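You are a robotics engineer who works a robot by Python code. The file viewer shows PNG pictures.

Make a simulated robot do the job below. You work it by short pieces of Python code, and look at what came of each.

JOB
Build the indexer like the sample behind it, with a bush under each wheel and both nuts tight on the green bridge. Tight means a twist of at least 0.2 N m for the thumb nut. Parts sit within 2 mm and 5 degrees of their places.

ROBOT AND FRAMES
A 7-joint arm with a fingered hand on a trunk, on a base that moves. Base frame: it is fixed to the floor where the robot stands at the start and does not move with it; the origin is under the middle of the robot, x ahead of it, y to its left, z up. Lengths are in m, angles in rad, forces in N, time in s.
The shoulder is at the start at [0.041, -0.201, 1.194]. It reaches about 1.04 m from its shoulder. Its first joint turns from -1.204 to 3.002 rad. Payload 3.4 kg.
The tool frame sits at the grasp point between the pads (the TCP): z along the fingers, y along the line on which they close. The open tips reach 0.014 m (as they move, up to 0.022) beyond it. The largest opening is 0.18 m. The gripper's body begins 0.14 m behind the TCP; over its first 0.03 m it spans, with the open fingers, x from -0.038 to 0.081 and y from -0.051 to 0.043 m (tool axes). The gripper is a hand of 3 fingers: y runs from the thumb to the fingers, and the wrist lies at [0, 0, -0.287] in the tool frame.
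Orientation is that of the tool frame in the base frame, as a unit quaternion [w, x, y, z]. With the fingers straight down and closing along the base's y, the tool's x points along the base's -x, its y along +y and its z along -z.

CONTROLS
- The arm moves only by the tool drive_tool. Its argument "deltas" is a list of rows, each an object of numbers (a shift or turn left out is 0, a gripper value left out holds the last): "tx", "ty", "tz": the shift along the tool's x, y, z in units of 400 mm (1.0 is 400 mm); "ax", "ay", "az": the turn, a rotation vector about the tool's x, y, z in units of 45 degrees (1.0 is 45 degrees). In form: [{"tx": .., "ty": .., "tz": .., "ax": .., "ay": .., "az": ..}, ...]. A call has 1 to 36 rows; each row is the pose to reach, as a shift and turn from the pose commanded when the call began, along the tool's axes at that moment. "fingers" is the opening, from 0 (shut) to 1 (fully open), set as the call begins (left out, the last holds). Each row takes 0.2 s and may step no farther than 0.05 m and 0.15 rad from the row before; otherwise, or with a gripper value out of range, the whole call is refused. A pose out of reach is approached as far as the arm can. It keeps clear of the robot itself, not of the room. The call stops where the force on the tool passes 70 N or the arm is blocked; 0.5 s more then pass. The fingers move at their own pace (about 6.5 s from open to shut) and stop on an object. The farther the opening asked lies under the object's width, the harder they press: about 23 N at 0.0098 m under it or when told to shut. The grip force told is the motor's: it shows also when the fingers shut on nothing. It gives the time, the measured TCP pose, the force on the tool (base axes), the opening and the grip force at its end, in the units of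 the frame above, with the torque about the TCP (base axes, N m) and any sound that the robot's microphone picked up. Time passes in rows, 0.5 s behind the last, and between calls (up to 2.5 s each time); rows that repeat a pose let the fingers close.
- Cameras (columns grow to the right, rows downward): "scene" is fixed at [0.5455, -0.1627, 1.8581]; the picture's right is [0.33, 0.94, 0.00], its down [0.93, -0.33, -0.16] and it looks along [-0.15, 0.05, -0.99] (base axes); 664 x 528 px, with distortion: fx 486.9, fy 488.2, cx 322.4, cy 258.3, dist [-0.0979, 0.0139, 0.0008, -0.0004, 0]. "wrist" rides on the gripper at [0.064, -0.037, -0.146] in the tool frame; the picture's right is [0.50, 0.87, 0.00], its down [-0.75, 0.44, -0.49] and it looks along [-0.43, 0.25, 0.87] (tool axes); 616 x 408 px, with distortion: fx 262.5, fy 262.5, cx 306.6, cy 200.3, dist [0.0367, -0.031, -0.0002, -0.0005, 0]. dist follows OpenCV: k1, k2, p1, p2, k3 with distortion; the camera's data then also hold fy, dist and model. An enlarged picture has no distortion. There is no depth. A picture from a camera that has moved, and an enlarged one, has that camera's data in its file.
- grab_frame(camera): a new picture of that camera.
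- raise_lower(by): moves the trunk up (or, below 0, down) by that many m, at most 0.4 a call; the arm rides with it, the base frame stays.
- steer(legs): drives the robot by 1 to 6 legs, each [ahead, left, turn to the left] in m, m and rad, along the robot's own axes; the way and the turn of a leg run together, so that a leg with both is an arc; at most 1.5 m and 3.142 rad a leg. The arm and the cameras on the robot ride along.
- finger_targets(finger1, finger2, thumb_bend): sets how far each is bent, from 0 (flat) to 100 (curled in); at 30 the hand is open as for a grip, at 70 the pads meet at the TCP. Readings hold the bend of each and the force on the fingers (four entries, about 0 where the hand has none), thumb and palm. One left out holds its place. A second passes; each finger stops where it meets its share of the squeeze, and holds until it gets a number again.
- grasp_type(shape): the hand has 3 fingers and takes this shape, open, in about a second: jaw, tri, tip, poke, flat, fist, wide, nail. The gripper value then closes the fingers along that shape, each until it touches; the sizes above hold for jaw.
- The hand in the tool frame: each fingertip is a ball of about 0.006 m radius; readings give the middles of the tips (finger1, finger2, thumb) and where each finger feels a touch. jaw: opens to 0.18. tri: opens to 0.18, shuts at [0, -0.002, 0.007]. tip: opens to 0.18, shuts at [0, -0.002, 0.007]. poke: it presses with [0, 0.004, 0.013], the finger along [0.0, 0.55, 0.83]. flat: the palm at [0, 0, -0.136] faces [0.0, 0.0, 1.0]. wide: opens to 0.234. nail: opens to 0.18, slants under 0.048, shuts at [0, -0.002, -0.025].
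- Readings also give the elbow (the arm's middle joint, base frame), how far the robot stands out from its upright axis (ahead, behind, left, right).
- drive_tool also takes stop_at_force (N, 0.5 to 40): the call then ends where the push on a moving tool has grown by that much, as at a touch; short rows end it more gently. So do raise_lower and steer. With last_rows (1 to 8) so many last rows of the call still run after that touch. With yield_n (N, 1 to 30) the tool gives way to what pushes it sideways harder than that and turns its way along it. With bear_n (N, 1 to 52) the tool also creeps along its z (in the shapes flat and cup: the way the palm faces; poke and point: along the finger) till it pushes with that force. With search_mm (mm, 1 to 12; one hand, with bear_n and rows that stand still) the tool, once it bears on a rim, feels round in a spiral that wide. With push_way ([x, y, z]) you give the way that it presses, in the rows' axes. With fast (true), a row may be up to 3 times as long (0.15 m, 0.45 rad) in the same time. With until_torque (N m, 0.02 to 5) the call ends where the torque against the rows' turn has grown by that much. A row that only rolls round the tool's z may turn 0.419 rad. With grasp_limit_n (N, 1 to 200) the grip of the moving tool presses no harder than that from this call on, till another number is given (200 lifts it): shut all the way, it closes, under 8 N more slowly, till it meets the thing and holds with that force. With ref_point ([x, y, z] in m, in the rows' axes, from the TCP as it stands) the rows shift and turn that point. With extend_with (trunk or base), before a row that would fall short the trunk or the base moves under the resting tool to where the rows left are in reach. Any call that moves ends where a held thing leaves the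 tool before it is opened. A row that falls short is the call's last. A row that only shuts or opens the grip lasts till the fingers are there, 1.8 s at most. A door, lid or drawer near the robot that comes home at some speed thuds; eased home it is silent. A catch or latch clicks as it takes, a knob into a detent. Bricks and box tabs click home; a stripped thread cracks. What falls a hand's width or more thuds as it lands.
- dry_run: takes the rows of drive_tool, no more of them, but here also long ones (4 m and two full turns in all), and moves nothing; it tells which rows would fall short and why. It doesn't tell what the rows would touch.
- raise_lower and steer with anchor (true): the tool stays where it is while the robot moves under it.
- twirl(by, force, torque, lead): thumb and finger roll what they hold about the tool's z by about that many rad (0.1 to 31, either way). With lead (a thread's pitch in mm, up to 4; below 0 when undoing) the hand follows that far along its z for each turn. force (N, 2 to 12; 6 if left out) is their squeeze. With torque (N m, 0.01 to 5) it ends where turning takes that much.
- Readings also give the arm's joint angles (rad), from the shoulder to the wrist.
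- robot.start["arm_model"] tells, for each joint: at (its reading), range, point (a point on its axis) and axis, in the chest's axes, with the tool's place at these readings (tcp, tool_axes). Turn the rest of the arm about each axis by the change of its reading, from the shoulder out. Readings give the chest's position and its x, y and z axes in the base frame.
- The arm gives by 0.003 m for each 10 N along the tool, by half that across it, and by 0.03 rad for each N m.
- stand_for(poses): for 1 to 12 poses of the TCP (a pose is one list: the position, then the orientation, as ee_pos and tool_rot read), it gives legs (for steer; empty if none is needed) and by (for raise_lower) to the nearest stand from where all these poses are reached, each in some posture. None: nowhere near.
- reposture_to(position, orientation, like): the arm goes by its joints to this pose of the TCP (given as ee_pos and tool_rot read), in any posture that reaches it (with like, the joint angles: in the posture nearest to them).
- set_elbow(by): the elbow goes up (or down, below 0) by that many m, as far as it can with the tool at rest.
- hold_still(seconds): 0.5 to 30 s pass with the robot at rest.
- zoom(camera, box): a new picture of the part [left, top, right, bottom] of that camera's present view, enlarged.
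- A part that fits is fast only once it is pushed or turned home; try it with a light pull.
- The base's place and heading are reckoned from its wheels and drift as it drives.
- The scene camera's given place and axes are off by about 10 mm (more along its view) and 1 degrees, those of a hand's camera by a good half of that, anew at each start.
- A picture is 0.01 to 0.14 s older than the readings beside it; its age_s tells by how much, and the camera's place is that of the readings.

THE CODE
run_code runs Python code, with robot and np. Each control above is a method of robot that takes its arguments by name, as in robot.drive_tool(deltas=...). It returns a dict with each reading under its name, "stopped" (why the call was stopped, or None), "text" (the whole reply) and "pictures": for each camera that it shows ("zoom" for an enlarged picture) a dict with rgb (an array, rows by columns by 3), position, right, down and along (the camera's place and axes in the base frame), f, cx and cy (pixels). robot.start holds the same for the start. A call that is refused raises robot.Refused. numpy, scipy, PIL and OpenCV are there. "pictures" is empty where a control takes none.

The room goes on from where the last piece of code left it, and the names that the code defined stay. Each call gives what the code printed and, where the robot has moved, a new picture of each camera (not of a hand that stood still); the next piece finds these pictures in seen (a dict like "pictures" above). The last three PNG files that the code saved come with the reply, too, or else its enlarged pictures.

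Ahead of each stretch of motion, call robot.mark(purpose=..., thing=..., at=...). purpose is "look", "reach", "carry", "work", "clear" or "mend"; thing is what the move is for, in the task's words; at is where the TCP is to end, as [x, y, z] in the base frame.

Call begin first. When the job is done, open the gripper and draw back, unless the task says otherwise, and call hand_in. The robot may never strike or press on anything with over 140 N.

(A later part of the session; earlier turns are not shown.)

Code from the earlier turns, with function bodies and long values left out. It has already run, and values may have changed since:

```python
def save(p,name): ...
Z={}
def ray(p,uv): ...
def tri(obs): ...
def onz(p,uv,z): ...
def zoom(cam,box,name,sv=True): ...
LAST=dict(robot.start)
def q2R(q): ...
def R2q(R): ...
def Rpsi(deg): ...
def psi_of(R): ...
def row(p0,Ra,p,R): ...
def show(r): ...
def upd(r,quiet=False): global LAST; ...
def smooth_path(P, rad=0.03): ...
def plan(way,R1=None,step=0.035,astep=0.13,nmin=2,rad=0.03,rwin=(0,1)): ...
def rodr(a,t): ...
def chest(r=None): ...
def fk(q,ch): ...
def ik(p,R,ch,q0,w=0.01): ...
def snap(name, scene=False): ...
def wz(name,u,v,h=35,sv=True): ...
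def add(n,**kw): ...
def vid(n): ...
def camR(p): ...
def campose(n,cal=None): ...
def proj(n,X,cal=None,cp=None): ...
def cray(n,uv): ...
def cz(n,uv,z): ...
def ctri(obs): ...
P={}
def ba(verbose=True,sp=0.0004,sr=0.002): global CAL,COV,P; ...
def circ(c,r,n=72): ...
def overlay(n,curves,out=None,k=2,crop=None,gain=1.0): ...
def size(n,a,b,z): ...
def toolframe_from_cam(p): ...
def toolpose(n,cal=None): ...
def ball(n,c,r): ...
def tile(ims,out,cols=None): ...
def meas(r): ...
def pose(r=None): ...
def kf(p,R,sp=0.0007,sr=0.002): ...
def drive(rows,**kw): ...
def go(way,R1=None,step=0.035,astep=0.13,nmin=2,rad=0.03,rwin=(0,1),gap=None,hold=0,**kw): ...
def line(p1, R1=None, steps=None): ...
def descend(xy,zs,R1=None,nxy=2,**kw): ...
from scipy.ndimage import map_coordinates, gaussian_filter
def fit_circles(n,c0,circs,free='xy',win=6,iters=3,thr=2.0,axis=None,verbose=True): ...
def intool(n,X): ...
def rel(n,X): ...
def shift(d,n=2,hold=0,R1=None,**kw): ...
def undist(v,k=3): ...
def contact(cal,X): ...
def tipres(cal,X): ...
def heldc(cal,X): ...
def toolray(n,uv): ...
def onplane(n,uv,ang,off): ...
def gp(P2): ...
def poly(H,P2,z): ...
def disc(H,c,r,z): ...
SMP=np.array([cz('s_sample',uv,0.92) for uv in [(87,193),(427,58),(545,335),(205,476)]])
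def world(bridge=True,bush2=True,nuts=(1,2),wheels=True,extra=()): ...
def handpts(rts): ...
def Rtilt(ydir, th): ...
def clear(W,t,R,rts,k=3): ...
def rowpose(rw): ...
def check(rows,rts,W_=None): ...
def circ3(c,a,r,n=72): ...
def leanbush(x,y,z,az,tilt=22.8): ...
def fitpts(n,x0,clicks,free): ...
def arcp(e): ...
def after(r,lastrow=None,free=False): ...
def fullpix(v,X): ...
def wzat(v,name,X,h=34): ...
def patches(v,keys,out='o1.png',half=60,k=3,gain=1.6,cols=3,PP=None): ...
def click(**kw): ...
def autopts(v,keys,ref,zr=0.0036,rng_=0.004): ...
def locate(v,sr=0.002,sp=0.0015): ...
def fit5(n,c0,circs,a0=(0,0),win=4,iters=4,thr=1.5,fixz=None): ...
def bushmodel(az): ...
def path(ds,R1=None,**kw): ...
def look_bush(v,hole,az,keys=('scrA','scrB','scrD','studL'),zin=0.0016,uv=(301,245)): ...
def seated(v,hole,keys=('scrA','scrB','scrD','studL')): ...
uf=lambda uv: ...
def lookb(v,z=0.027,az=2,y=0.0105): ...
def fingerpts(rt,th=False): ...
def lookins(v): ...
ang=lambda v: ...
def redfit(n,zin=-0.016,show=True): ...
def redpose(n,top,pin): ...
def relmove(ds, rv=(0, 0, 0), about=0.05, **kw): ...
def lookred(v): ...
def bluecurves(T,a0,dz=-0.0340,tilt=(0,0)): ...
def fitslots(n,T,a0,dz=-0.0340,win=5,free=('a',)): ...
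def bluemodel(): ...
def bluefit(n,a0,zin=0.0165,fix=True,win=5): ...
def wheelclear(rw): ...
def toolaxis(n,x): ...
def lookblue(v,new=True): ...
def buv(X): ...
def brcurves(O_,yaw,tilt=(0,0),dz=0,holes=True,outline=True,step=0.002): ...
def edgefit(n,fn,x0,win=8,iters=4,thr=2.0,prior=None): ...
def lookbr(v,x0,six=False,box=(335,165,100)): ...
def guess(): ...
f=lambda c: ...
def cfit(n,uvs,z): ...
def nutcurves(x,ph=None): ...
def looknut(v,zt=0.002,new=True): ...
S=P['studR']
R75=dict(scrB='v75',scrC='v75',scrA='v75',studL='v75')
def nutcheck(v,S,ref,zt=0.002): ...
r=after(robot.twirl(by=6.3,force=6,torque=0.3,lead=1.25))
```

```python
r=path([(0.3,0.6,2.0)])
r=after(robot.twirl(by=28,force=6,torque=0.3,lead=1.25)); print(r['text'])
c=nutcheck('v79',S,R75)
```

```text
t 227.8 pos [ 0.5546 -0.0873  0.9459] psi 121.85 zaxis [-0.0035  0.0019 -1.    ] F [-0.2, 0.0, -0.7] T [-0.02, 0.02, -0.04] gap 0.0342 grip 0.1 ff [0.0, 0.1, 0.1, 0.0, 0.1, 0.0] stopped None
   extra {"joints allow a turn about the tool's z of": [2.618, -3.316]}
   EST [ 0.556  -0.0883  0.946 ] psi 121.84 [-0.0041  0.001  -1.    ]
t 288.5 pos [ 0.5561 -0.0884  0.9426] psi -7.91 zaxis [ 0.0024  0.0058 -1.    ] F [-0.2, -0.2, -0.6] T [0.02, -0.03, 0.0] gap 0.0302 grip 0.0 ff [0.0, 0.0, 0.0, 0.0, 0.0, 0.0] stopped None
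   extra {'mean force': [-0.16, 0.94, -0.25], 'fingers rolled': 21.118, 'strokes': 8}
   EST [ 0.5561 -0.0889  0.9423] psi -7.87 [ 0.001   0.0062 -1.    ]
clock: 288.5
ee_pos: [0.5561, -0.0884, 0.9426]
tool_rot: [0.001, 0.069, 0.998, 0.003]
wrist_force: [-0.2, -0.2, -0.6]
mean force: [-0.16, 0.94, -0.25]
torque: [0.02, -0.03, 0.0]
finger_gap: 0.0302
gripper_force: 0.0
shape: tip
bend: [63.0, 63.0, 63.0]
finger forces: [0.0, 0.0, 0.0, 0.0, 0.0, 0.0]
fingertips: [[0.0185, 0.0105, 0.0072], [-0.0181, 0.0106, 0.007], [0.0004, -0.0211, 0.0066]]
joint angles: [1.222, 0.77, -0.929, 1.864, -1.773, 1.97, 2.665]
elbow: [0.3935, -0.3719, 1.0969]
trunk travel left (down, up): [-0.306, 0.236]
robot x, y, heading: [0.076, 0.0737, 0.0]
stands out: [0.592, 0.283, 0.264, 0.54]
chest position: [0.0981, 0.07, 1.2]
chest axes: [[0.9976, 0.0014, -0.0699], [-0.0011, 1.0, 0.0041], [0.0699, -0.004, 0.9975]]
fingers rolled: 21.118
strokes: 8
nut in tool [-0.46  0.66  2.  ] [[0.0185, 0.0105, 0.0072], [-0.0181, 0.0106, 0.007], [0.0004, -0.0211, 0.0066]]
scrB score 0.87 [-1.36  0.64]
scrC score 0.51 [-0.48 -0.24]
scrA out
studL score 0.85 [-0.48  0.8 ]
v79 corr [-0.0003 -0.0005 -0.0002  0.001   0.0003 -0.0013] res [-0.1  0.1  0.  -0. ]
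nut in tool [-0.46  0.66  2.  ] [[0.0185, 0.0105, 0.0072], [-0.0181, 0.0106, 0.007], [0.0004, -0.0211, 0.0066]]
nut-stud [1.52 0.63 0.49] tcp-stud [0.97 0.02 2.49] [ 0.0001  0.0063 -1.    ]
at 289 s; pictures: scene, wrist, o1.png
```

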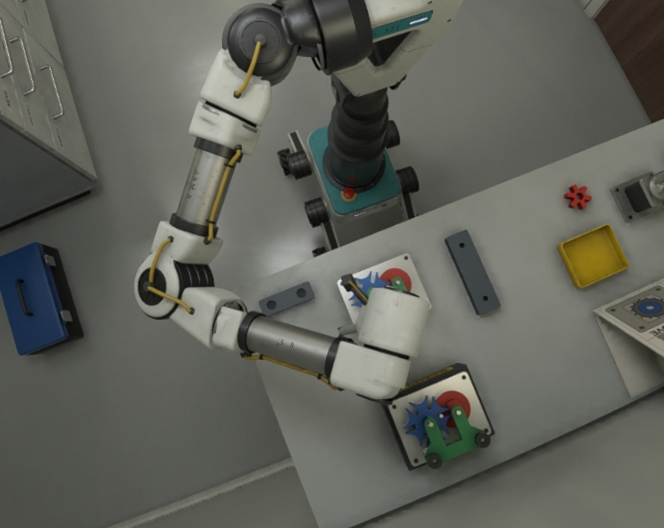

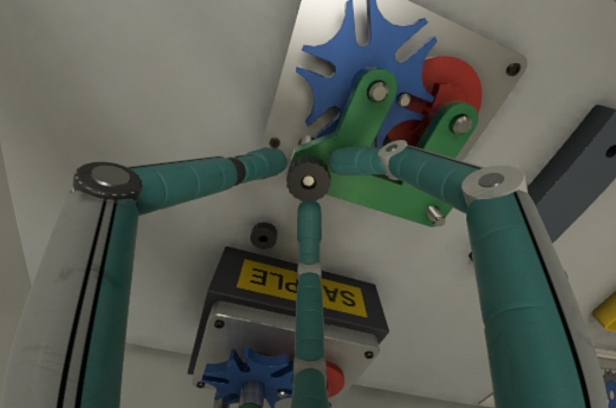

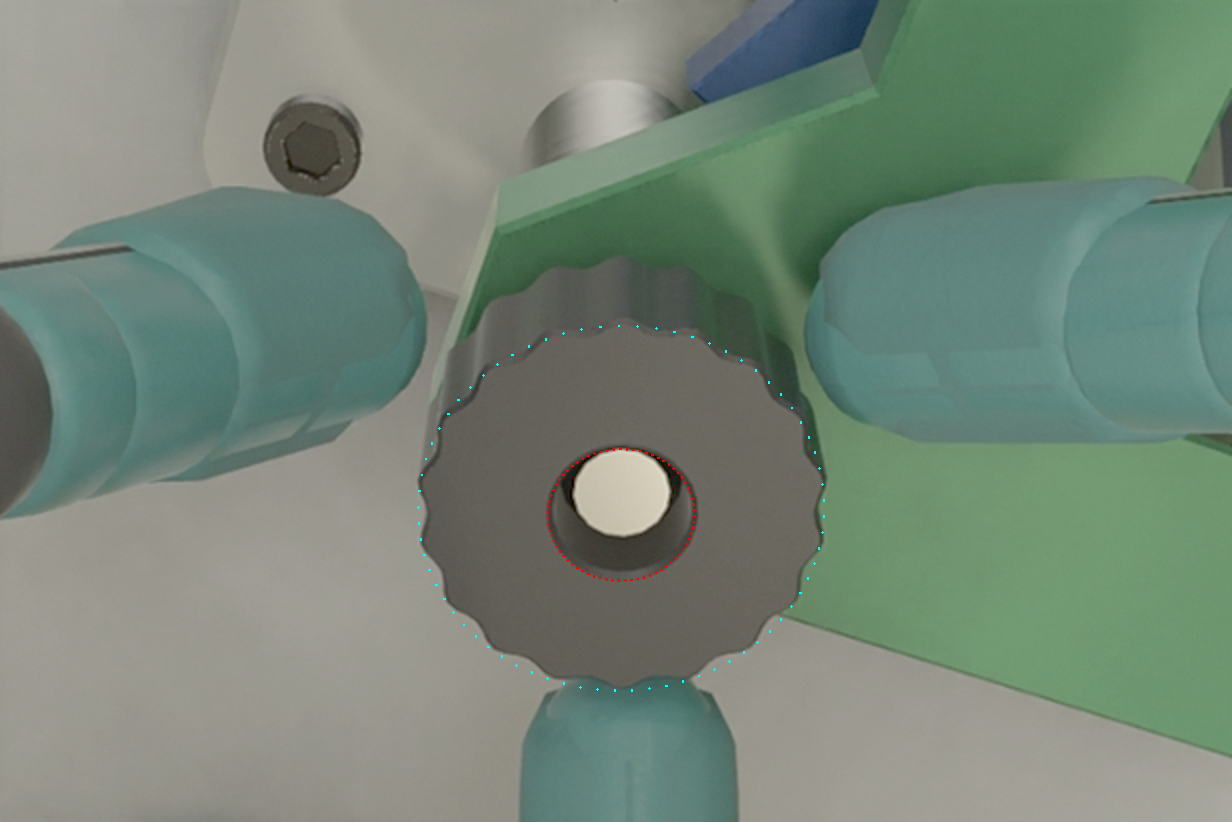

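```python
print([k for k in r])
wz('v79_ped',290,290,80,False); wzat('v79','nut2',P['nut2'])
r=after(robot.twirl(by=6.3,force=6,torque=0.3,lead=1.25)); print(r['text'])
c=looknut('v80')
```

```text
['stopped', 'text', 'clock', 'ee_pos', 'tool_rot', 'wrist_force', 'mean force', 'torque', 'finger_gap', 'gripper_force', 'shape', 'bend', 'finger forces', 'fingertips', 'joint angles', 'elbow', 'trunk travel left (down, up)', 'robot x, y, heading', 'stands out', 'chest position', 'chest axes', 'fingers rolled', 'strokes', 'pictures']
t 338.1 pos [ 0.5496 -0.0986  0.9391] psi 62.67 zaxis [ 0.003   0.0065 -1.    ] F [0.0, 1.7, 0.2] T [0.05, 0.01, 0.01] gap 0.0332 grip 0.1 ff [0.0, 2.3, 0.1, 0.1, 0.0, 0.0] stopped it turns too hard, or the strokes slip, at about 0.26 N m
   extra {'mean force': [-0.94, -0.84, 0.47], 'touch': [None, [-0.0213, 0.0113, 0.0099], None], 'fingers rolled': 4.765, 'strokes': 6}
   EST [ 0.5497 -0.0988  0.9389] psi 62.66 [ 0.0025  0.0068 -1.    ]
clock: 338.1
ee_pos: [0.5496, -0.0986, 0.9391]
tool_rot: [0.003, -0.52, 0.854, 0.002]
wrist_force: [0.0, 1.7, 0.2]
mean force: [-0.94, -0.84, 0.47]
torque: [0.05, 0.01, 0.01]
finger_gap: 0.0332
gripper_force: 0.1
shape: tip
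bend: [63.0, 61.0, 63.0]
finger forces: [0.0, 2.3, 0.1, 0.1, 0.0, 0.0]
fingertips: [[0.0202, 0.0109, 0.007], [-0.0234, 0.0125, 0.0084], [0.0002, -0.023, 0.0087]]
touch: [-, [-0.0213, 0.0113, 0.0099], -]
joint angles: [1.274, 0.833, -1.011, 1.89, -1.724, 1.908, 1.442]
elbow: [0.3802, -0.3923, 1.1157]
trunk travel left (down, up): [-0.306, 0.236]
robot x, y, heading: [0.076, 0.0738, 0.0]
stands out: [0.583, 0.284, 0.264, 0.556]
chest position: [0.0981, 0.0699, 1.1998]
chest axes: [[0.9975, 0.0015, -0.07], [-0.0012, 1.0, 0.0042], [0.07, -0.0041, 0.9975]]
fingers rolled: 4.765
strokes: 6
stopped: it turns too hard, or the strokes slip, at about 0.26 N m
nut in tool [-14.51  -0.15   2.1 ] [[0.0202, 0.0109, 0.007], [-0.0234, 0.0125, 0.0084], [0.0002, -0.023, 0.0087]]
at 338 s; pictures: scene, wrist, o1.png
```

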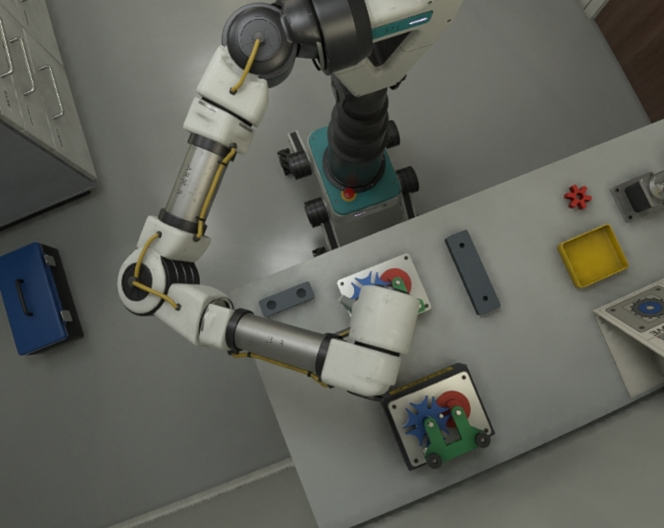

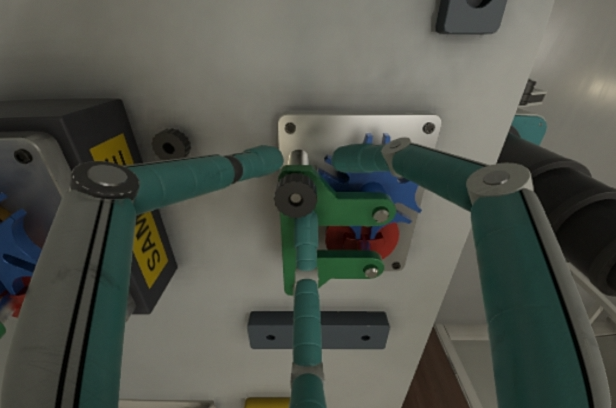

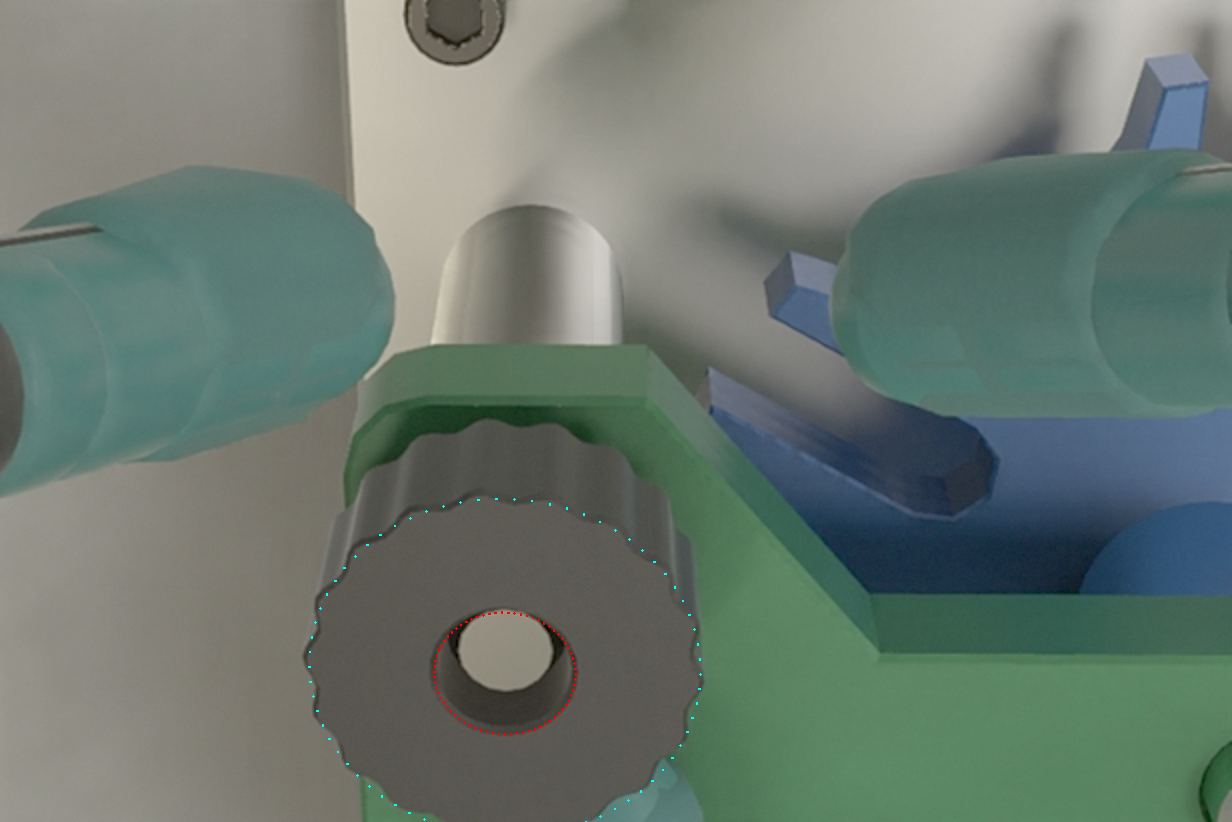

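```python
wz('v80_ped',130,190,120,False); wzat('v80','nut2',P['nut2'])
autopts('v80',['scrA','scrB','scrC'],R75,zr=0.0026)
n='v80_n'; cs=fit_circles(n,cz(n,(252.5,324.5),S[2]),[(0,0.00297,0,360)],win=4); add(n,studR=tuple(proj(n,cs)[0])); locate('v80')
t,R=toolpose(n); print((t-S)*1000,R[:,2])
def nutheight(n,S,c):
    o,d=cray(n,proj(n,c)[0]); s=((S-o)[:2]@d[:2])/(d[:2]@d[:2]); X=o+s*d; print('nut top over stud top',((X-S)*1000).round(2)); return X
c=looknut('v80',zt=-0.002,new=False); X=nutheight(n,S,c)
n='v79_n'; cs=fit_circles(n,cz(n,(311,246),S[2]),[(0,0.00297,0,360)],win=4); add(n,studR=tuple(proj(n,cs)[0])); locate('v79'); c=looknut('v79',zt=0.0,new=False); X=nutheight(n,S,c); print((toolpose(n)[0]-S)*1000)
overlay('v80_ped',[np.array([[a,b,z] for a,b in np.array(SMP)[:,:2] for z in np.linspace(0.86,0.937,30)]),circ(P['nut2'],.013)],'o1.png',gain=1.8)
overlay('v79_ped',[np.array([[a,b,z] for a,b in np.array(SMP)[:,:2] for z in np.linspace(0.86,0.937,30)]),circ(P['nut2'],.013)],'o2.png',gain=1.8); print(SMP)
```

```text
scrA score 0.88 [0.   0.24]
scrB score 0.92 [0.16 0.  ]
scrC score 0.70 [0.24 0.24]
v80_n fit [ 0.5566 -0.0889  0.9383] n 90 / 90 med 0.5
v80 corr [ 0.0013 -0.002   0.0002 -0.0003 -0.0002  0.    ] res [-0.3 -0.6 -0.2  0.5  0.6  0.2]
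[ -6.7791 -10.0847   0.3925] [ 0.0038  0.0084 -1.    ]
nut in tool [-12.06  -0.74  -1.89] [[0.0202, 0.0109, 0.007], [-0.0234, 0.0125, 0.0084], [0.0002, -0.023, 0.0087]]
nut top over stud top [-0.6   0.02  2.82]
v79_n fit [ 0.5564 -0.0889  0.9383] n 90 / 90 med 0.68
v79 corr [ 0.0001 -0.0015 -0.0011  0.0008  0.0001 -0.0012] res [-0.2  0.1 -0.1 -0.3  0.2  0.1]
nut in tool [0.46 0.13 0.  ] [[0.0202, 0.0109, 0.007], [-0.0234, 0.0125, 0.0084], [0.0002, -0.023, 0.0087]]
nut top over stud top [ 0.04 -0.1   3.34]
[ 0.8084 -0.139   2.6136]
[[ 0.6904 -0.1296  0.92  ]
 [ 0.6856  0.0492  0.92  ]
 [ 0.8243  0.0535  0.92  ]
 [ 0.8304 -0.1223  0.92  ]]
at 338 s; pictures: o1.png, o2.png
```

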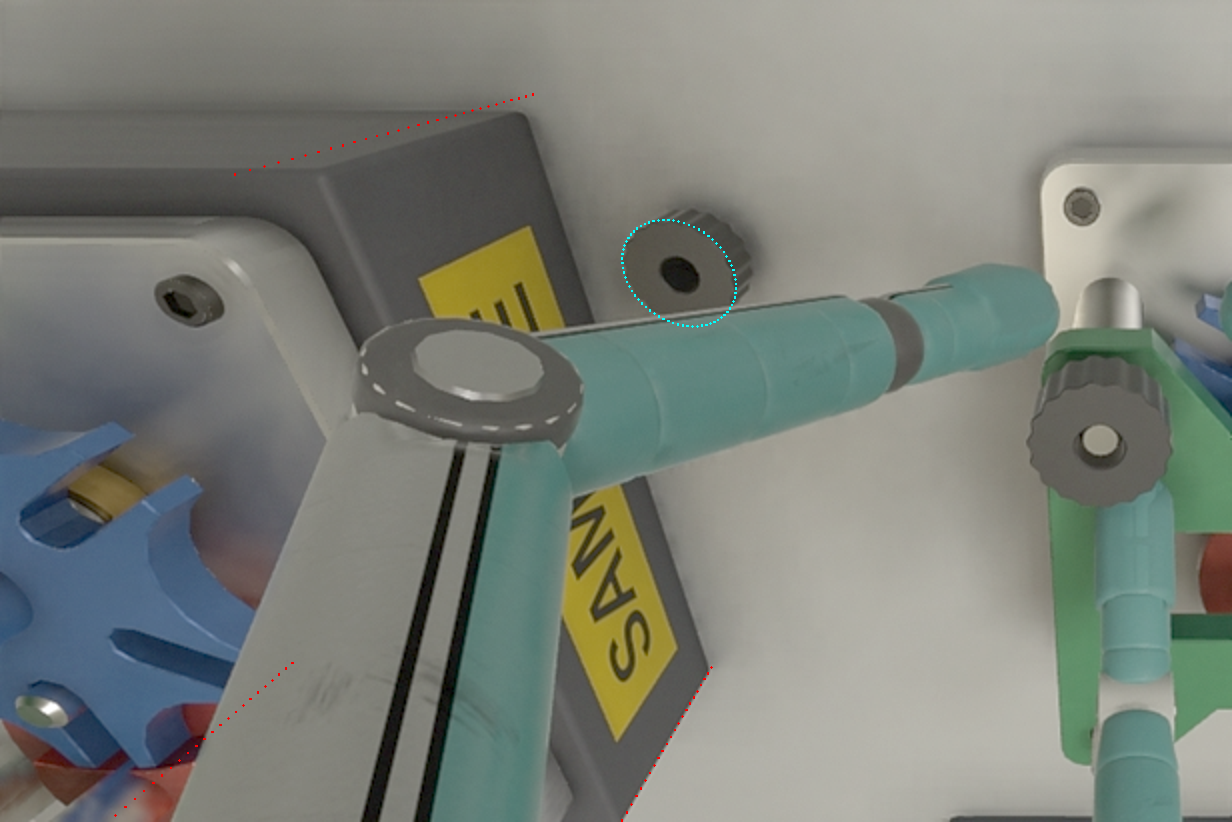

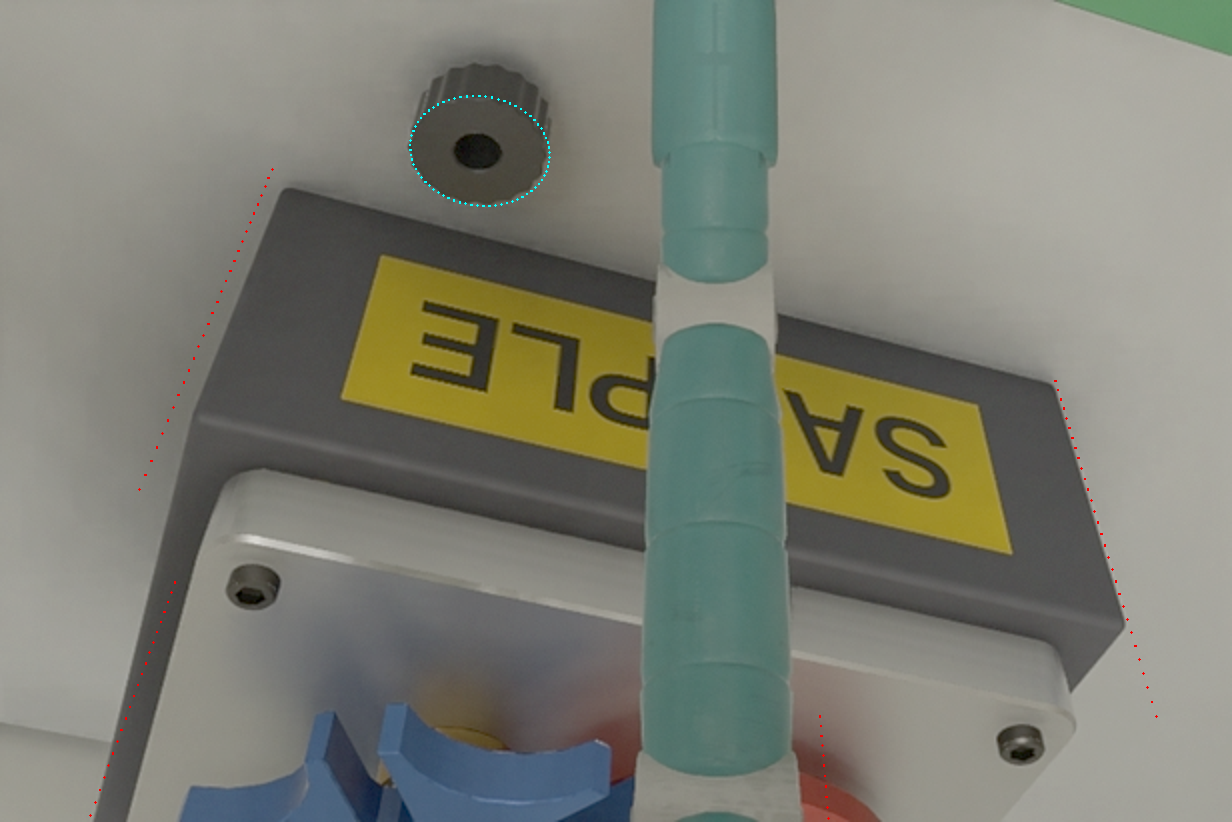

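```python
robot.mark(purpose='mend',thing='first thumb nut, centre the hand on it again',at=[float(S[0]),float(S[1]),0.9433])
r=relmove([(1.5,3.5,1.5),(4.5,7.5,3.8),(6.8,10.1,4.7)],rv=(-0.007,0.003,0),about=0.0)
def studlook(v,S):
    c=looknut(v); n=v+'_n'; t,R=toolpose(n); cs=fit_circles(n,c-[0,0,0.003],[(0,0.00297,0,360)],win=4,verbose=False); cs=cz(n,proj(n,cs)[0],S[2])
    add(n,**{'studR' if S[1]<-0.05 else 'studL':tuple(proj(n,cs)[0])}); autopts(v,list(RR),RR,zr=0.0026); locate(v)
    t,R=toolpose(n); print('tcp-stud',((t-S)*1000).round(2),R[:,2],psi_of(R)); c=looknut(v,zt=t[2]-S[2]-0.003,new=False); nutheight(n,S,c); return t
RR=dict(scrA='v80',scrB='v80',scrC='v66')
t=studlook('v81',S)
```

```text
t 339.4 pos [ 0.555  -0.0905  0.9445] psi 62.67 zaxis [ 0.0007  0.0027 -1.    ] F [-0.2, 0.9, -0.8] T [0.01, 0.01, 0.0] gap 0.0322 grip 0.0 ff [0.0, 0.7, 0.1, 0.1, 0.0, 0.1] stopped None
   extra {'touch': [None, [-0.0129, 0.007, 0.0054], None], "joints allow a turn about the tool's z of": [1.571, -4.363]}
   EST [ 0.5555 -0.0895  0.9436] psi 62.65 [-0.0002  0.0012 -1.    ]
nut in tool [-1.81 -0.69  2.  ] [[0.0202, 0.0109, 0.007], [-0.0168, 0.0117, 0.0059], [0.0002, -0.023, 0.0087]]
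scrA score 0.97 [-0.4   0.24]
scrB score 0.98 [ 0.08 -0.56]
scrC score 0.79 [-0.48  0.16]
v81 corr [ 0.0021 -0.0015  0.0007  0.0004 -0.0004  0.0007] res [-1.  -0.4  0.2  0.8  0.2 -0.7  0.5  0.5]
tcp-stud [-1.41 -1.44  5.09] [ 0.001   0.0045 -1.    ] 62.62830810130149
nut in tool [-1.86 -0.67  2.1 ] [[0.0202, 0.0109, 0.007], [-0.0168, 0.0117, 0.0059], [0.0002, -0.023, 0.0087]]
nut top over stud top [0.04 0.   2.82]
at 339 s; pictures: scene, wrist, o1.png
```

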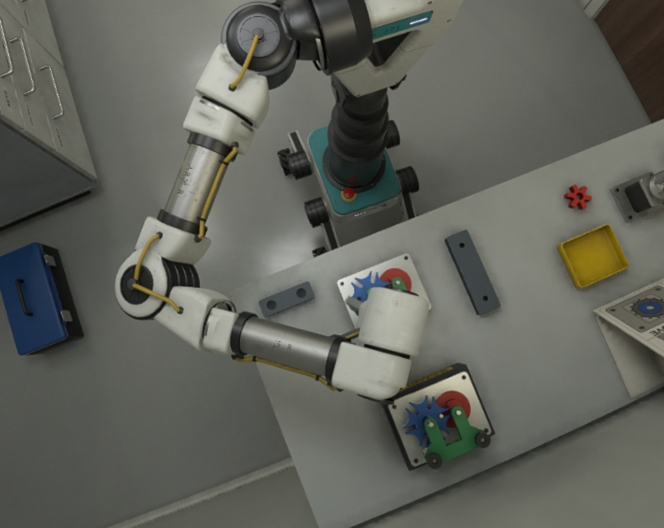

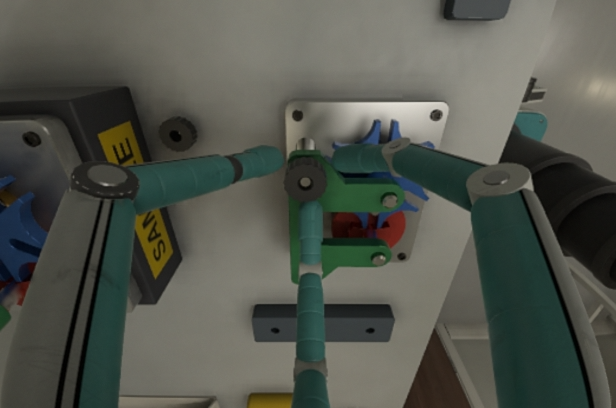

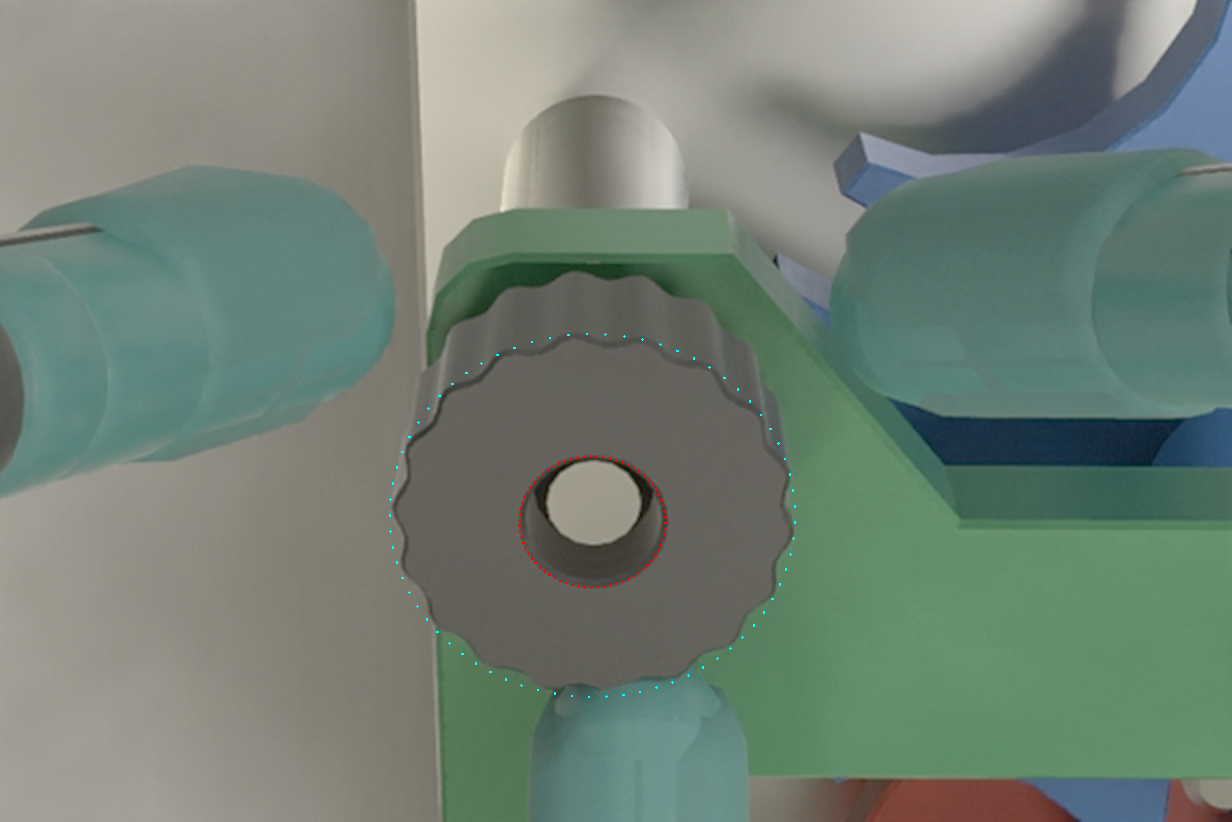

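```python
robot.mark(purpose='work',thing='first thumb nut, tighten',at=[float(S[0]),float(S[1]),0.9433])
r=path([(1.2,1.3,0)]*6,gap=0.014)
t=studlook('v82',S)
```

```text
t 340.7 pos [ 0.5571 -0.0886  0.9431] psi 62.67 zaxis [ 0.0007  0.0027 -1.    ] F [1.1, -0.4, 0.4] T [-0.01, 0.02, -0.03] gap 0.0234 grip 15.1 ff [13.4, 12.2, 0.0, 0.1, 14.1, 0.0] stopped None
   extra {'mean force': [0.34, -1.55, -0.08], 'touch': [[0.0118, 0.0067, 0.0064], [-0.012, 0.0072, 0.0068], [0.0006, -0.011, 0.0057]], "joints allow a turn about the tool's z of": [1.571, -4.363]}
   EST [ 0.557  -0.0886  0.9431] psi 62.64 [-0.0001  0.0017 -1.    ]
nut in tool [0.16 1.1  2.  ] [[0.0155, 0.0084, 0.0068], [-0.015, 0.0087, 0.0067], [0.0002, -0.0147, 0.0054]]
scrA score 0.97 [ 0.56 -0.64]
scrB score 0.98 [ 0.96 -1.52]
scrC score 0.77 [ 0.4  -0.64]
v82 corr [ 0.0015 -0.0018  0.0003 -0.0005  0.0005  0.0009] res [-1.2 -0.4  0.2  0.8  0.4 -1.   0.5  0.9]
tcp-stud [ 1.02 -0.25  4.56] [ 0.0015  0.0043 -1.    ] 62.56459391879901
nut in tool [0.36 0.97 1.56] [[0.0155, 0.0084, 0.0068], [-0.015, 0.0087, 0.0067], [0.0002, -0.0147, 0.0054]]
nut top over stud top [-0.01 -0.    2.76]
at 341 s; pictures: scene, wrist, o1.png
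```

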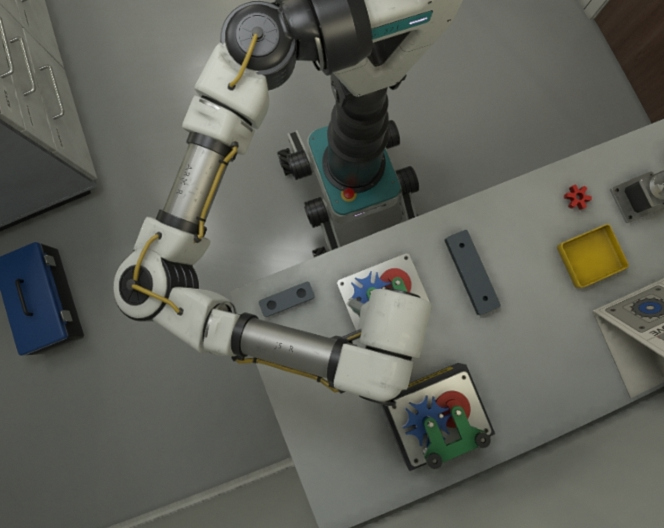

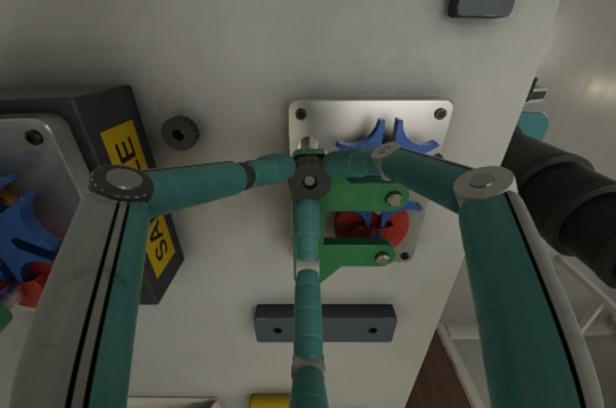

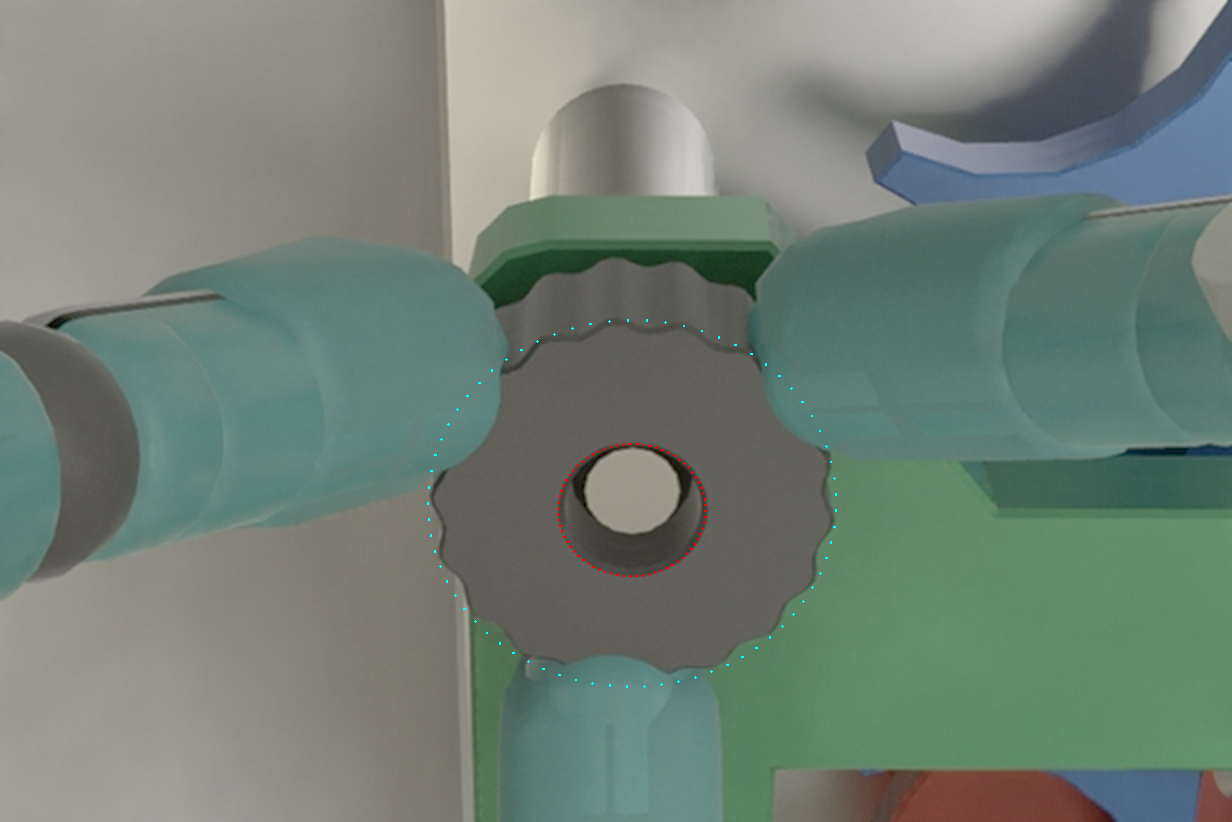

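```python
def turn(angs,dz=0.0,**kw):
    rows=[dict(az=float(a/(np.pi/4)),tz=float(dz*a/(2*np.pi)/400)) for a in angs]
    if 'gap' in kw: kw['fingers']=float(kw.pop('gap')/0.18)
    return drive(rows,**kw)
def knurl(v,S,h=0.0028):
    n=v+'_n'; t=np.radians(np.arange(0,360,1.0)); c=fit_circles(n,S+[0,0,h],[(0,0.0047,0,360)],win=5,verbose=False); g=np.log(np.asarray(Z[n]['rgb']).astype(float)+3); out=0
    ref=np.stack([map_coordinates(g[...,k],proj(n,c+0.0105*np.c_[np.cos(t),np.sin(t),0*t]).T[::-1],order=1) for k in range(3)],1); ref=np.median(ref,0)
    for r_ in (0.0123,0.0125,0.0127):
        s=np.stack([map_coordinates(g[...,k],proj(n,c+r_*np.c_[np.cos(t),np.sin(t),0*t]).T[::-1],order=1) for k in range(3)],1); m=np.exp(-np.linalg.norm(s-ref,axis=1)/0.3); out+=((m-m.mean())*np.exp(18j*t)).mean()
    return round(float(np.degrees(np.angle(out))/18),1),round(float(abs(out)),2)
r=turn(np.arange(1,25)*0.03,until_torque=0.3)
t=studlook('v83',S); print([knurl(v,S) for v in ('v79','v80','v81','v82','v83')])
```

```text
t 345.3 pos [ 0.5567 -0.0882  0.943 ] psi 42.20 zaxis [-0.0003  0.0063 -1.    ] F [4.3, 5.4, 0.0] T [-0.17, -0.18, 0.07] gap 0.0222 grip 22.9 ff [0.5, 19.0, 0.1, 0.0, 22.8, 0.0] stopped stopped in row 13: the torque grew by the amount asked; the commanded pose is now the measured one
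   extra {'touch': [[-0.002, 0.0124, 0.0041], [-0.0122, 0.0058, 0.0062], [-0.0007, -0.0115, 0.0062]], "joints allow a turn about the tool's z of": [1.222, -4.712], 'stopped in row 13': 'the torque grew by the amount asked; the commanded pose is now the measured one'}
   EST [ 0.5569 -0.0891  0.9428] psi 42.25 [ 0.0001  0.0056 -1.    ]
nut in tool [-0.88  1.34  2.01] [[-0.0032, 0.0174, 0.0019], [-0.0143, 0.0082, 0.0063], [0.0002, -0.0147, 0.0054]]
scrA score 0.94 [0.32 0.32]
scrB score 0.98 [0.16 0.48]
scrC score 0.80 [0.56 0.64]
v83 corr [-0.0004 -0.0013 -0.0015 -0.0005 -0.0004 -0.0002] res [-0.6  0.2  0.1  0.4 -0.1 -1.6  0.7  0.7]
tcp-stud [ 0.36 -1.31  4.22] [ 0.0019  0.0044 -1.    ] 42.21717514852535
nut in tool [-0.52  1.14  1.22] [[-0.0032, 0.0174, 0.0019], [-0.0143, 0.0082, 0.0063], [0.0002, -0.0147, 0.0054]]
nut top over stud top [ 0.01 -0.    2.77]
[(2.1, 0.3), (-1.8, 0.31), (-2.0, 0.32), (-1.7, 0.27), (-8.1, 0.24)]
at 345 s; pictures: scene, wrist, o1.png
```

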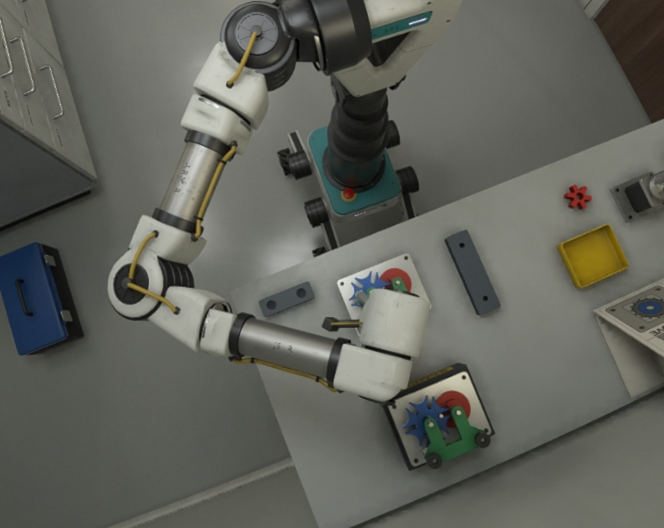

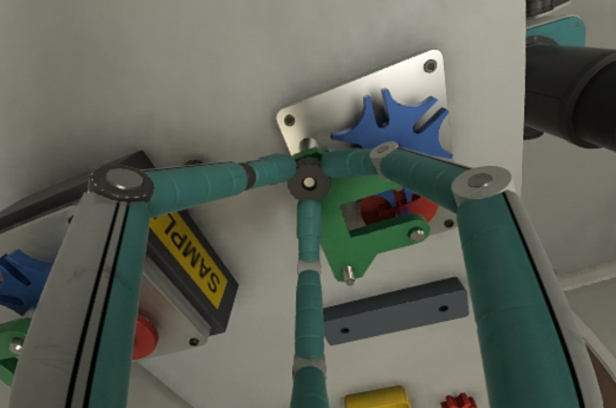

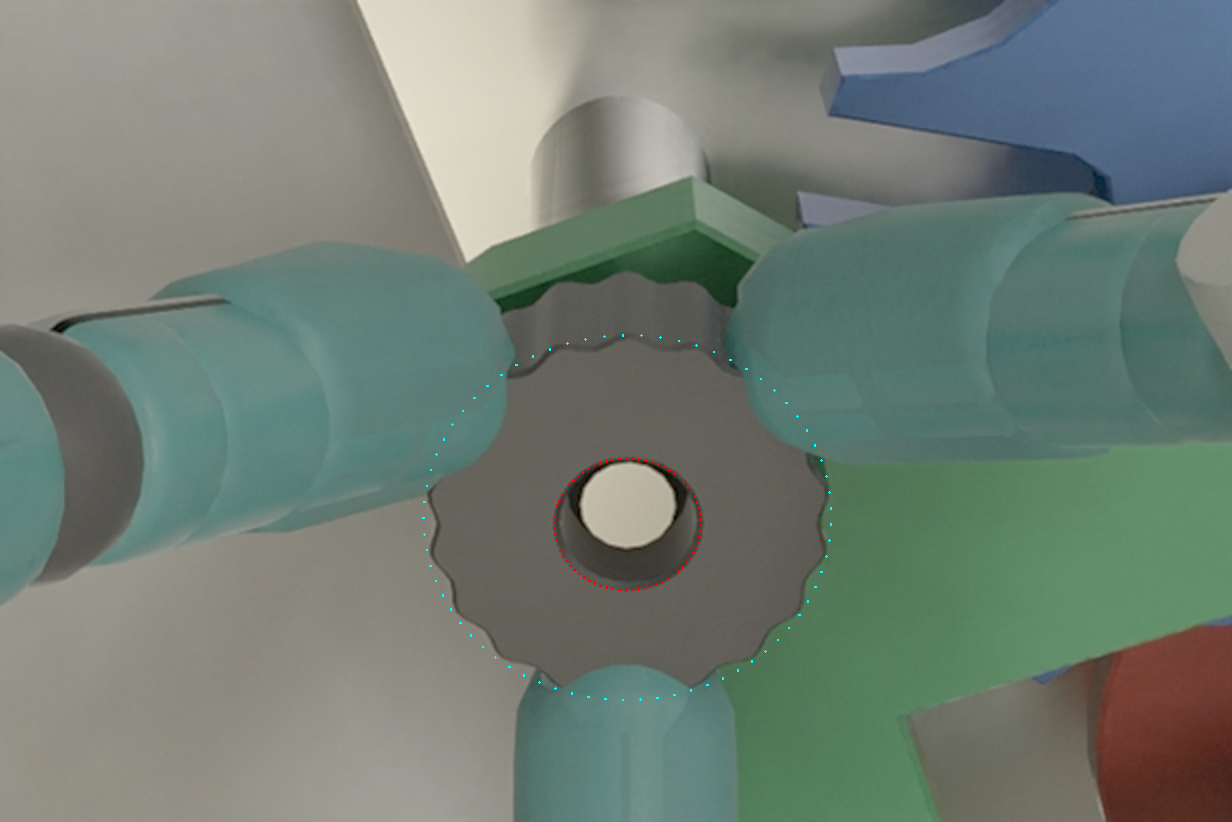

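```python
r=robot.grab_frame(camera='wrist'); print(r['text'])
for i in range(4):
    r=robot.grab_frame(camera='wrist'); print(r.get('clock'),r.get('torque'),r.get('wrist_force'),r.get('finger forces'))
```

```text
taken
None None None None
None None None None
None None None None
None None None None
at 345 s; pictures: none, as the robot has not moved
```

```python
r=after(robot.hold_still(seconds=0.5)); print(r['text'])
```

```text
t 345.8 pos [ 0.5591 -0.0895  0.9474] psi 41.58 zaxis [ 0.0075  0.0028 -1.    ] F [3.8, -0.8, 7.4] T [0.01, -0.09, 0.02] gap 0.0115 grip 0.1 ff [8.1, 0.5, 0.0, 0.0, 0.9, 0.0] stopped None
   extra {'mean force': [7.46, -4.4, 1.7], 'touch': [[-0.0071, -0.0009, 0.0073], [-0.0099, -0.0013, 0.0073], [0.001, -0.0096, 0.0079]]}
   EST [ 0.5593 -0.0899  0.9468] psi 41.92 [ 0.0039  0.0042 -1.    ]
clock: 345.8
ee_pos: [0.5591, -0.0895, 0.9474]
tool_rot: [0.004, -0.355, 0.935, 0.0]
wrist_force: [3.8, -0.8, 7.4]
mean force: [7.46, -4.4, 1.7]
torque: [0.01, -0.09, 0.02]
finger_gap: 0.0115
gripper_force: 0.1
shape: tip
bend: [74.0, 68.0, 67.0]
finger forces: [8.1, 0.5, 0.0, 0.0, 0.9, 0.0]
fingertips: [[-0.0071, 0.0032, 0.0003], [-0.0158, -0.0025, 0.0074], [-0.0001, -0.0153, 0.008]]
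touch: [[-0.0071, -0.0009, 0.0073], [-0.0099, -0.0013, 0.0073], [0.001, -0.0096, 0.0079]]
joint angles: [1.44, 0.836, -1.206, 1.854, -1.649, 1.81, 1.827]
elbow: [0.3899, -0.3913, 1.1525]
trunk travel left (down, up): [-0.305, 0.237]
robot x, y, heading: [0.0762, 0.0737, 0.0]
stands out: [0.592, 0.284, 0.264, 0.553]
chest position: [0.0986, 0.0683, 1.1985]
chest axes: [[0.9975, 0.0017, -0.0707], [-0.0013, 1.0, 0.005], [0.0707, -0.0049, 0.9975]]
at 346 s; pictures: scene, wrist
```

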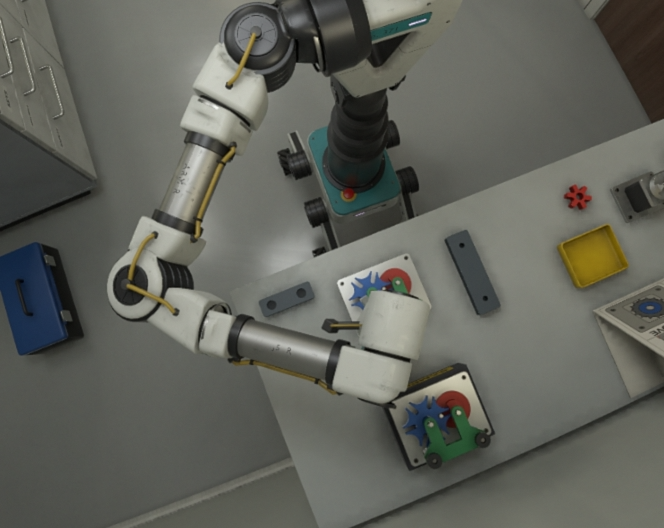

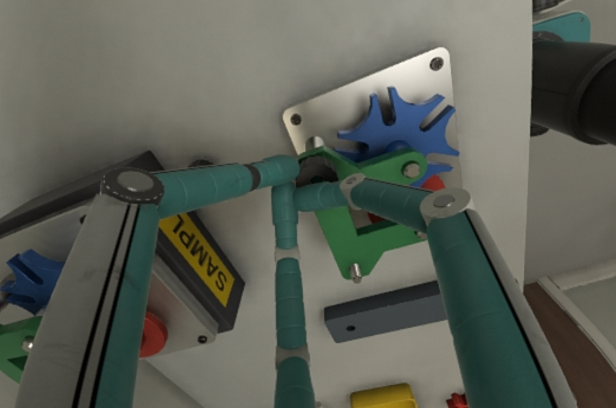

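```python
robot.mark(purpose='clear',thing='first thumb nut',at=[0.559,-0.090,0.967])
r=path([(0,0,3),(0,0,8),(0,0,14),(0,0,18),(0,0,20)],gap=0.036)
snap('v84',True); undist('v84'); t,R=toolpose('v84_full'); u,w=fullpix('v84',S)[0]; wz('v84_n',u,w,45,False)
RR=dict(scrA='v80',scrB='v80',scrC='v66'); autopts('v84',list(RR),RR,zr=0.0026); autopts('v84',['studL'],R75,zr=0.0026); locate('v84'); print(knurl('v84',S),LAST['fingertips'])
overlay('v84_n',[circ(S+[0,0,.0028],.0047),circ(S,.003)],'o1.png',gain=1.8); wz('v84_ped',140,190,120,False)
```

```text
t 347.1 pos [ 0.5565 -0.0896  0.9628] psi 41.73 zaxis [ 0.0012  0.0026 -1.    ] F [0.1, -0.5, -0.9] T [0.03, -0.01, -0.04] gap 0.0374 grip 0.1 ff [0.0, 0.0, 0.0, 0.0, 0.0, 0.0] stopped None
   extra {"joints allow a turn about the tool's z of": [1.222, -4.712]}
   EST [ 0.5568 -0.0896  0.962 ] psi 41.85 [ 0.0028  0.0032 -1.    ]
scrA score 0.93 [ 0.16 -0.24]
scrB score 0.96 [ 0.48 -0.8 ]
scrC score 0.81 [ 0.24 -0.08]
studL score 0.81 [ 0.16 -0.56]
v84 corr [ 0.0032 -0.0001 -0.0001 -0.0002 -0.0001  0.0003] res [-0.8  0.4  0.5  0.4  0.1 -1.1  0.3  0.1]
(-7.5, 0.29) [[0.0218, 0.0114, 0.0074], [-0.0214, 0.013, 0.0074], [0.0011, -0.0238, 0.007]]
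at 347 s; pictures: scene, wrist, o1.png
```

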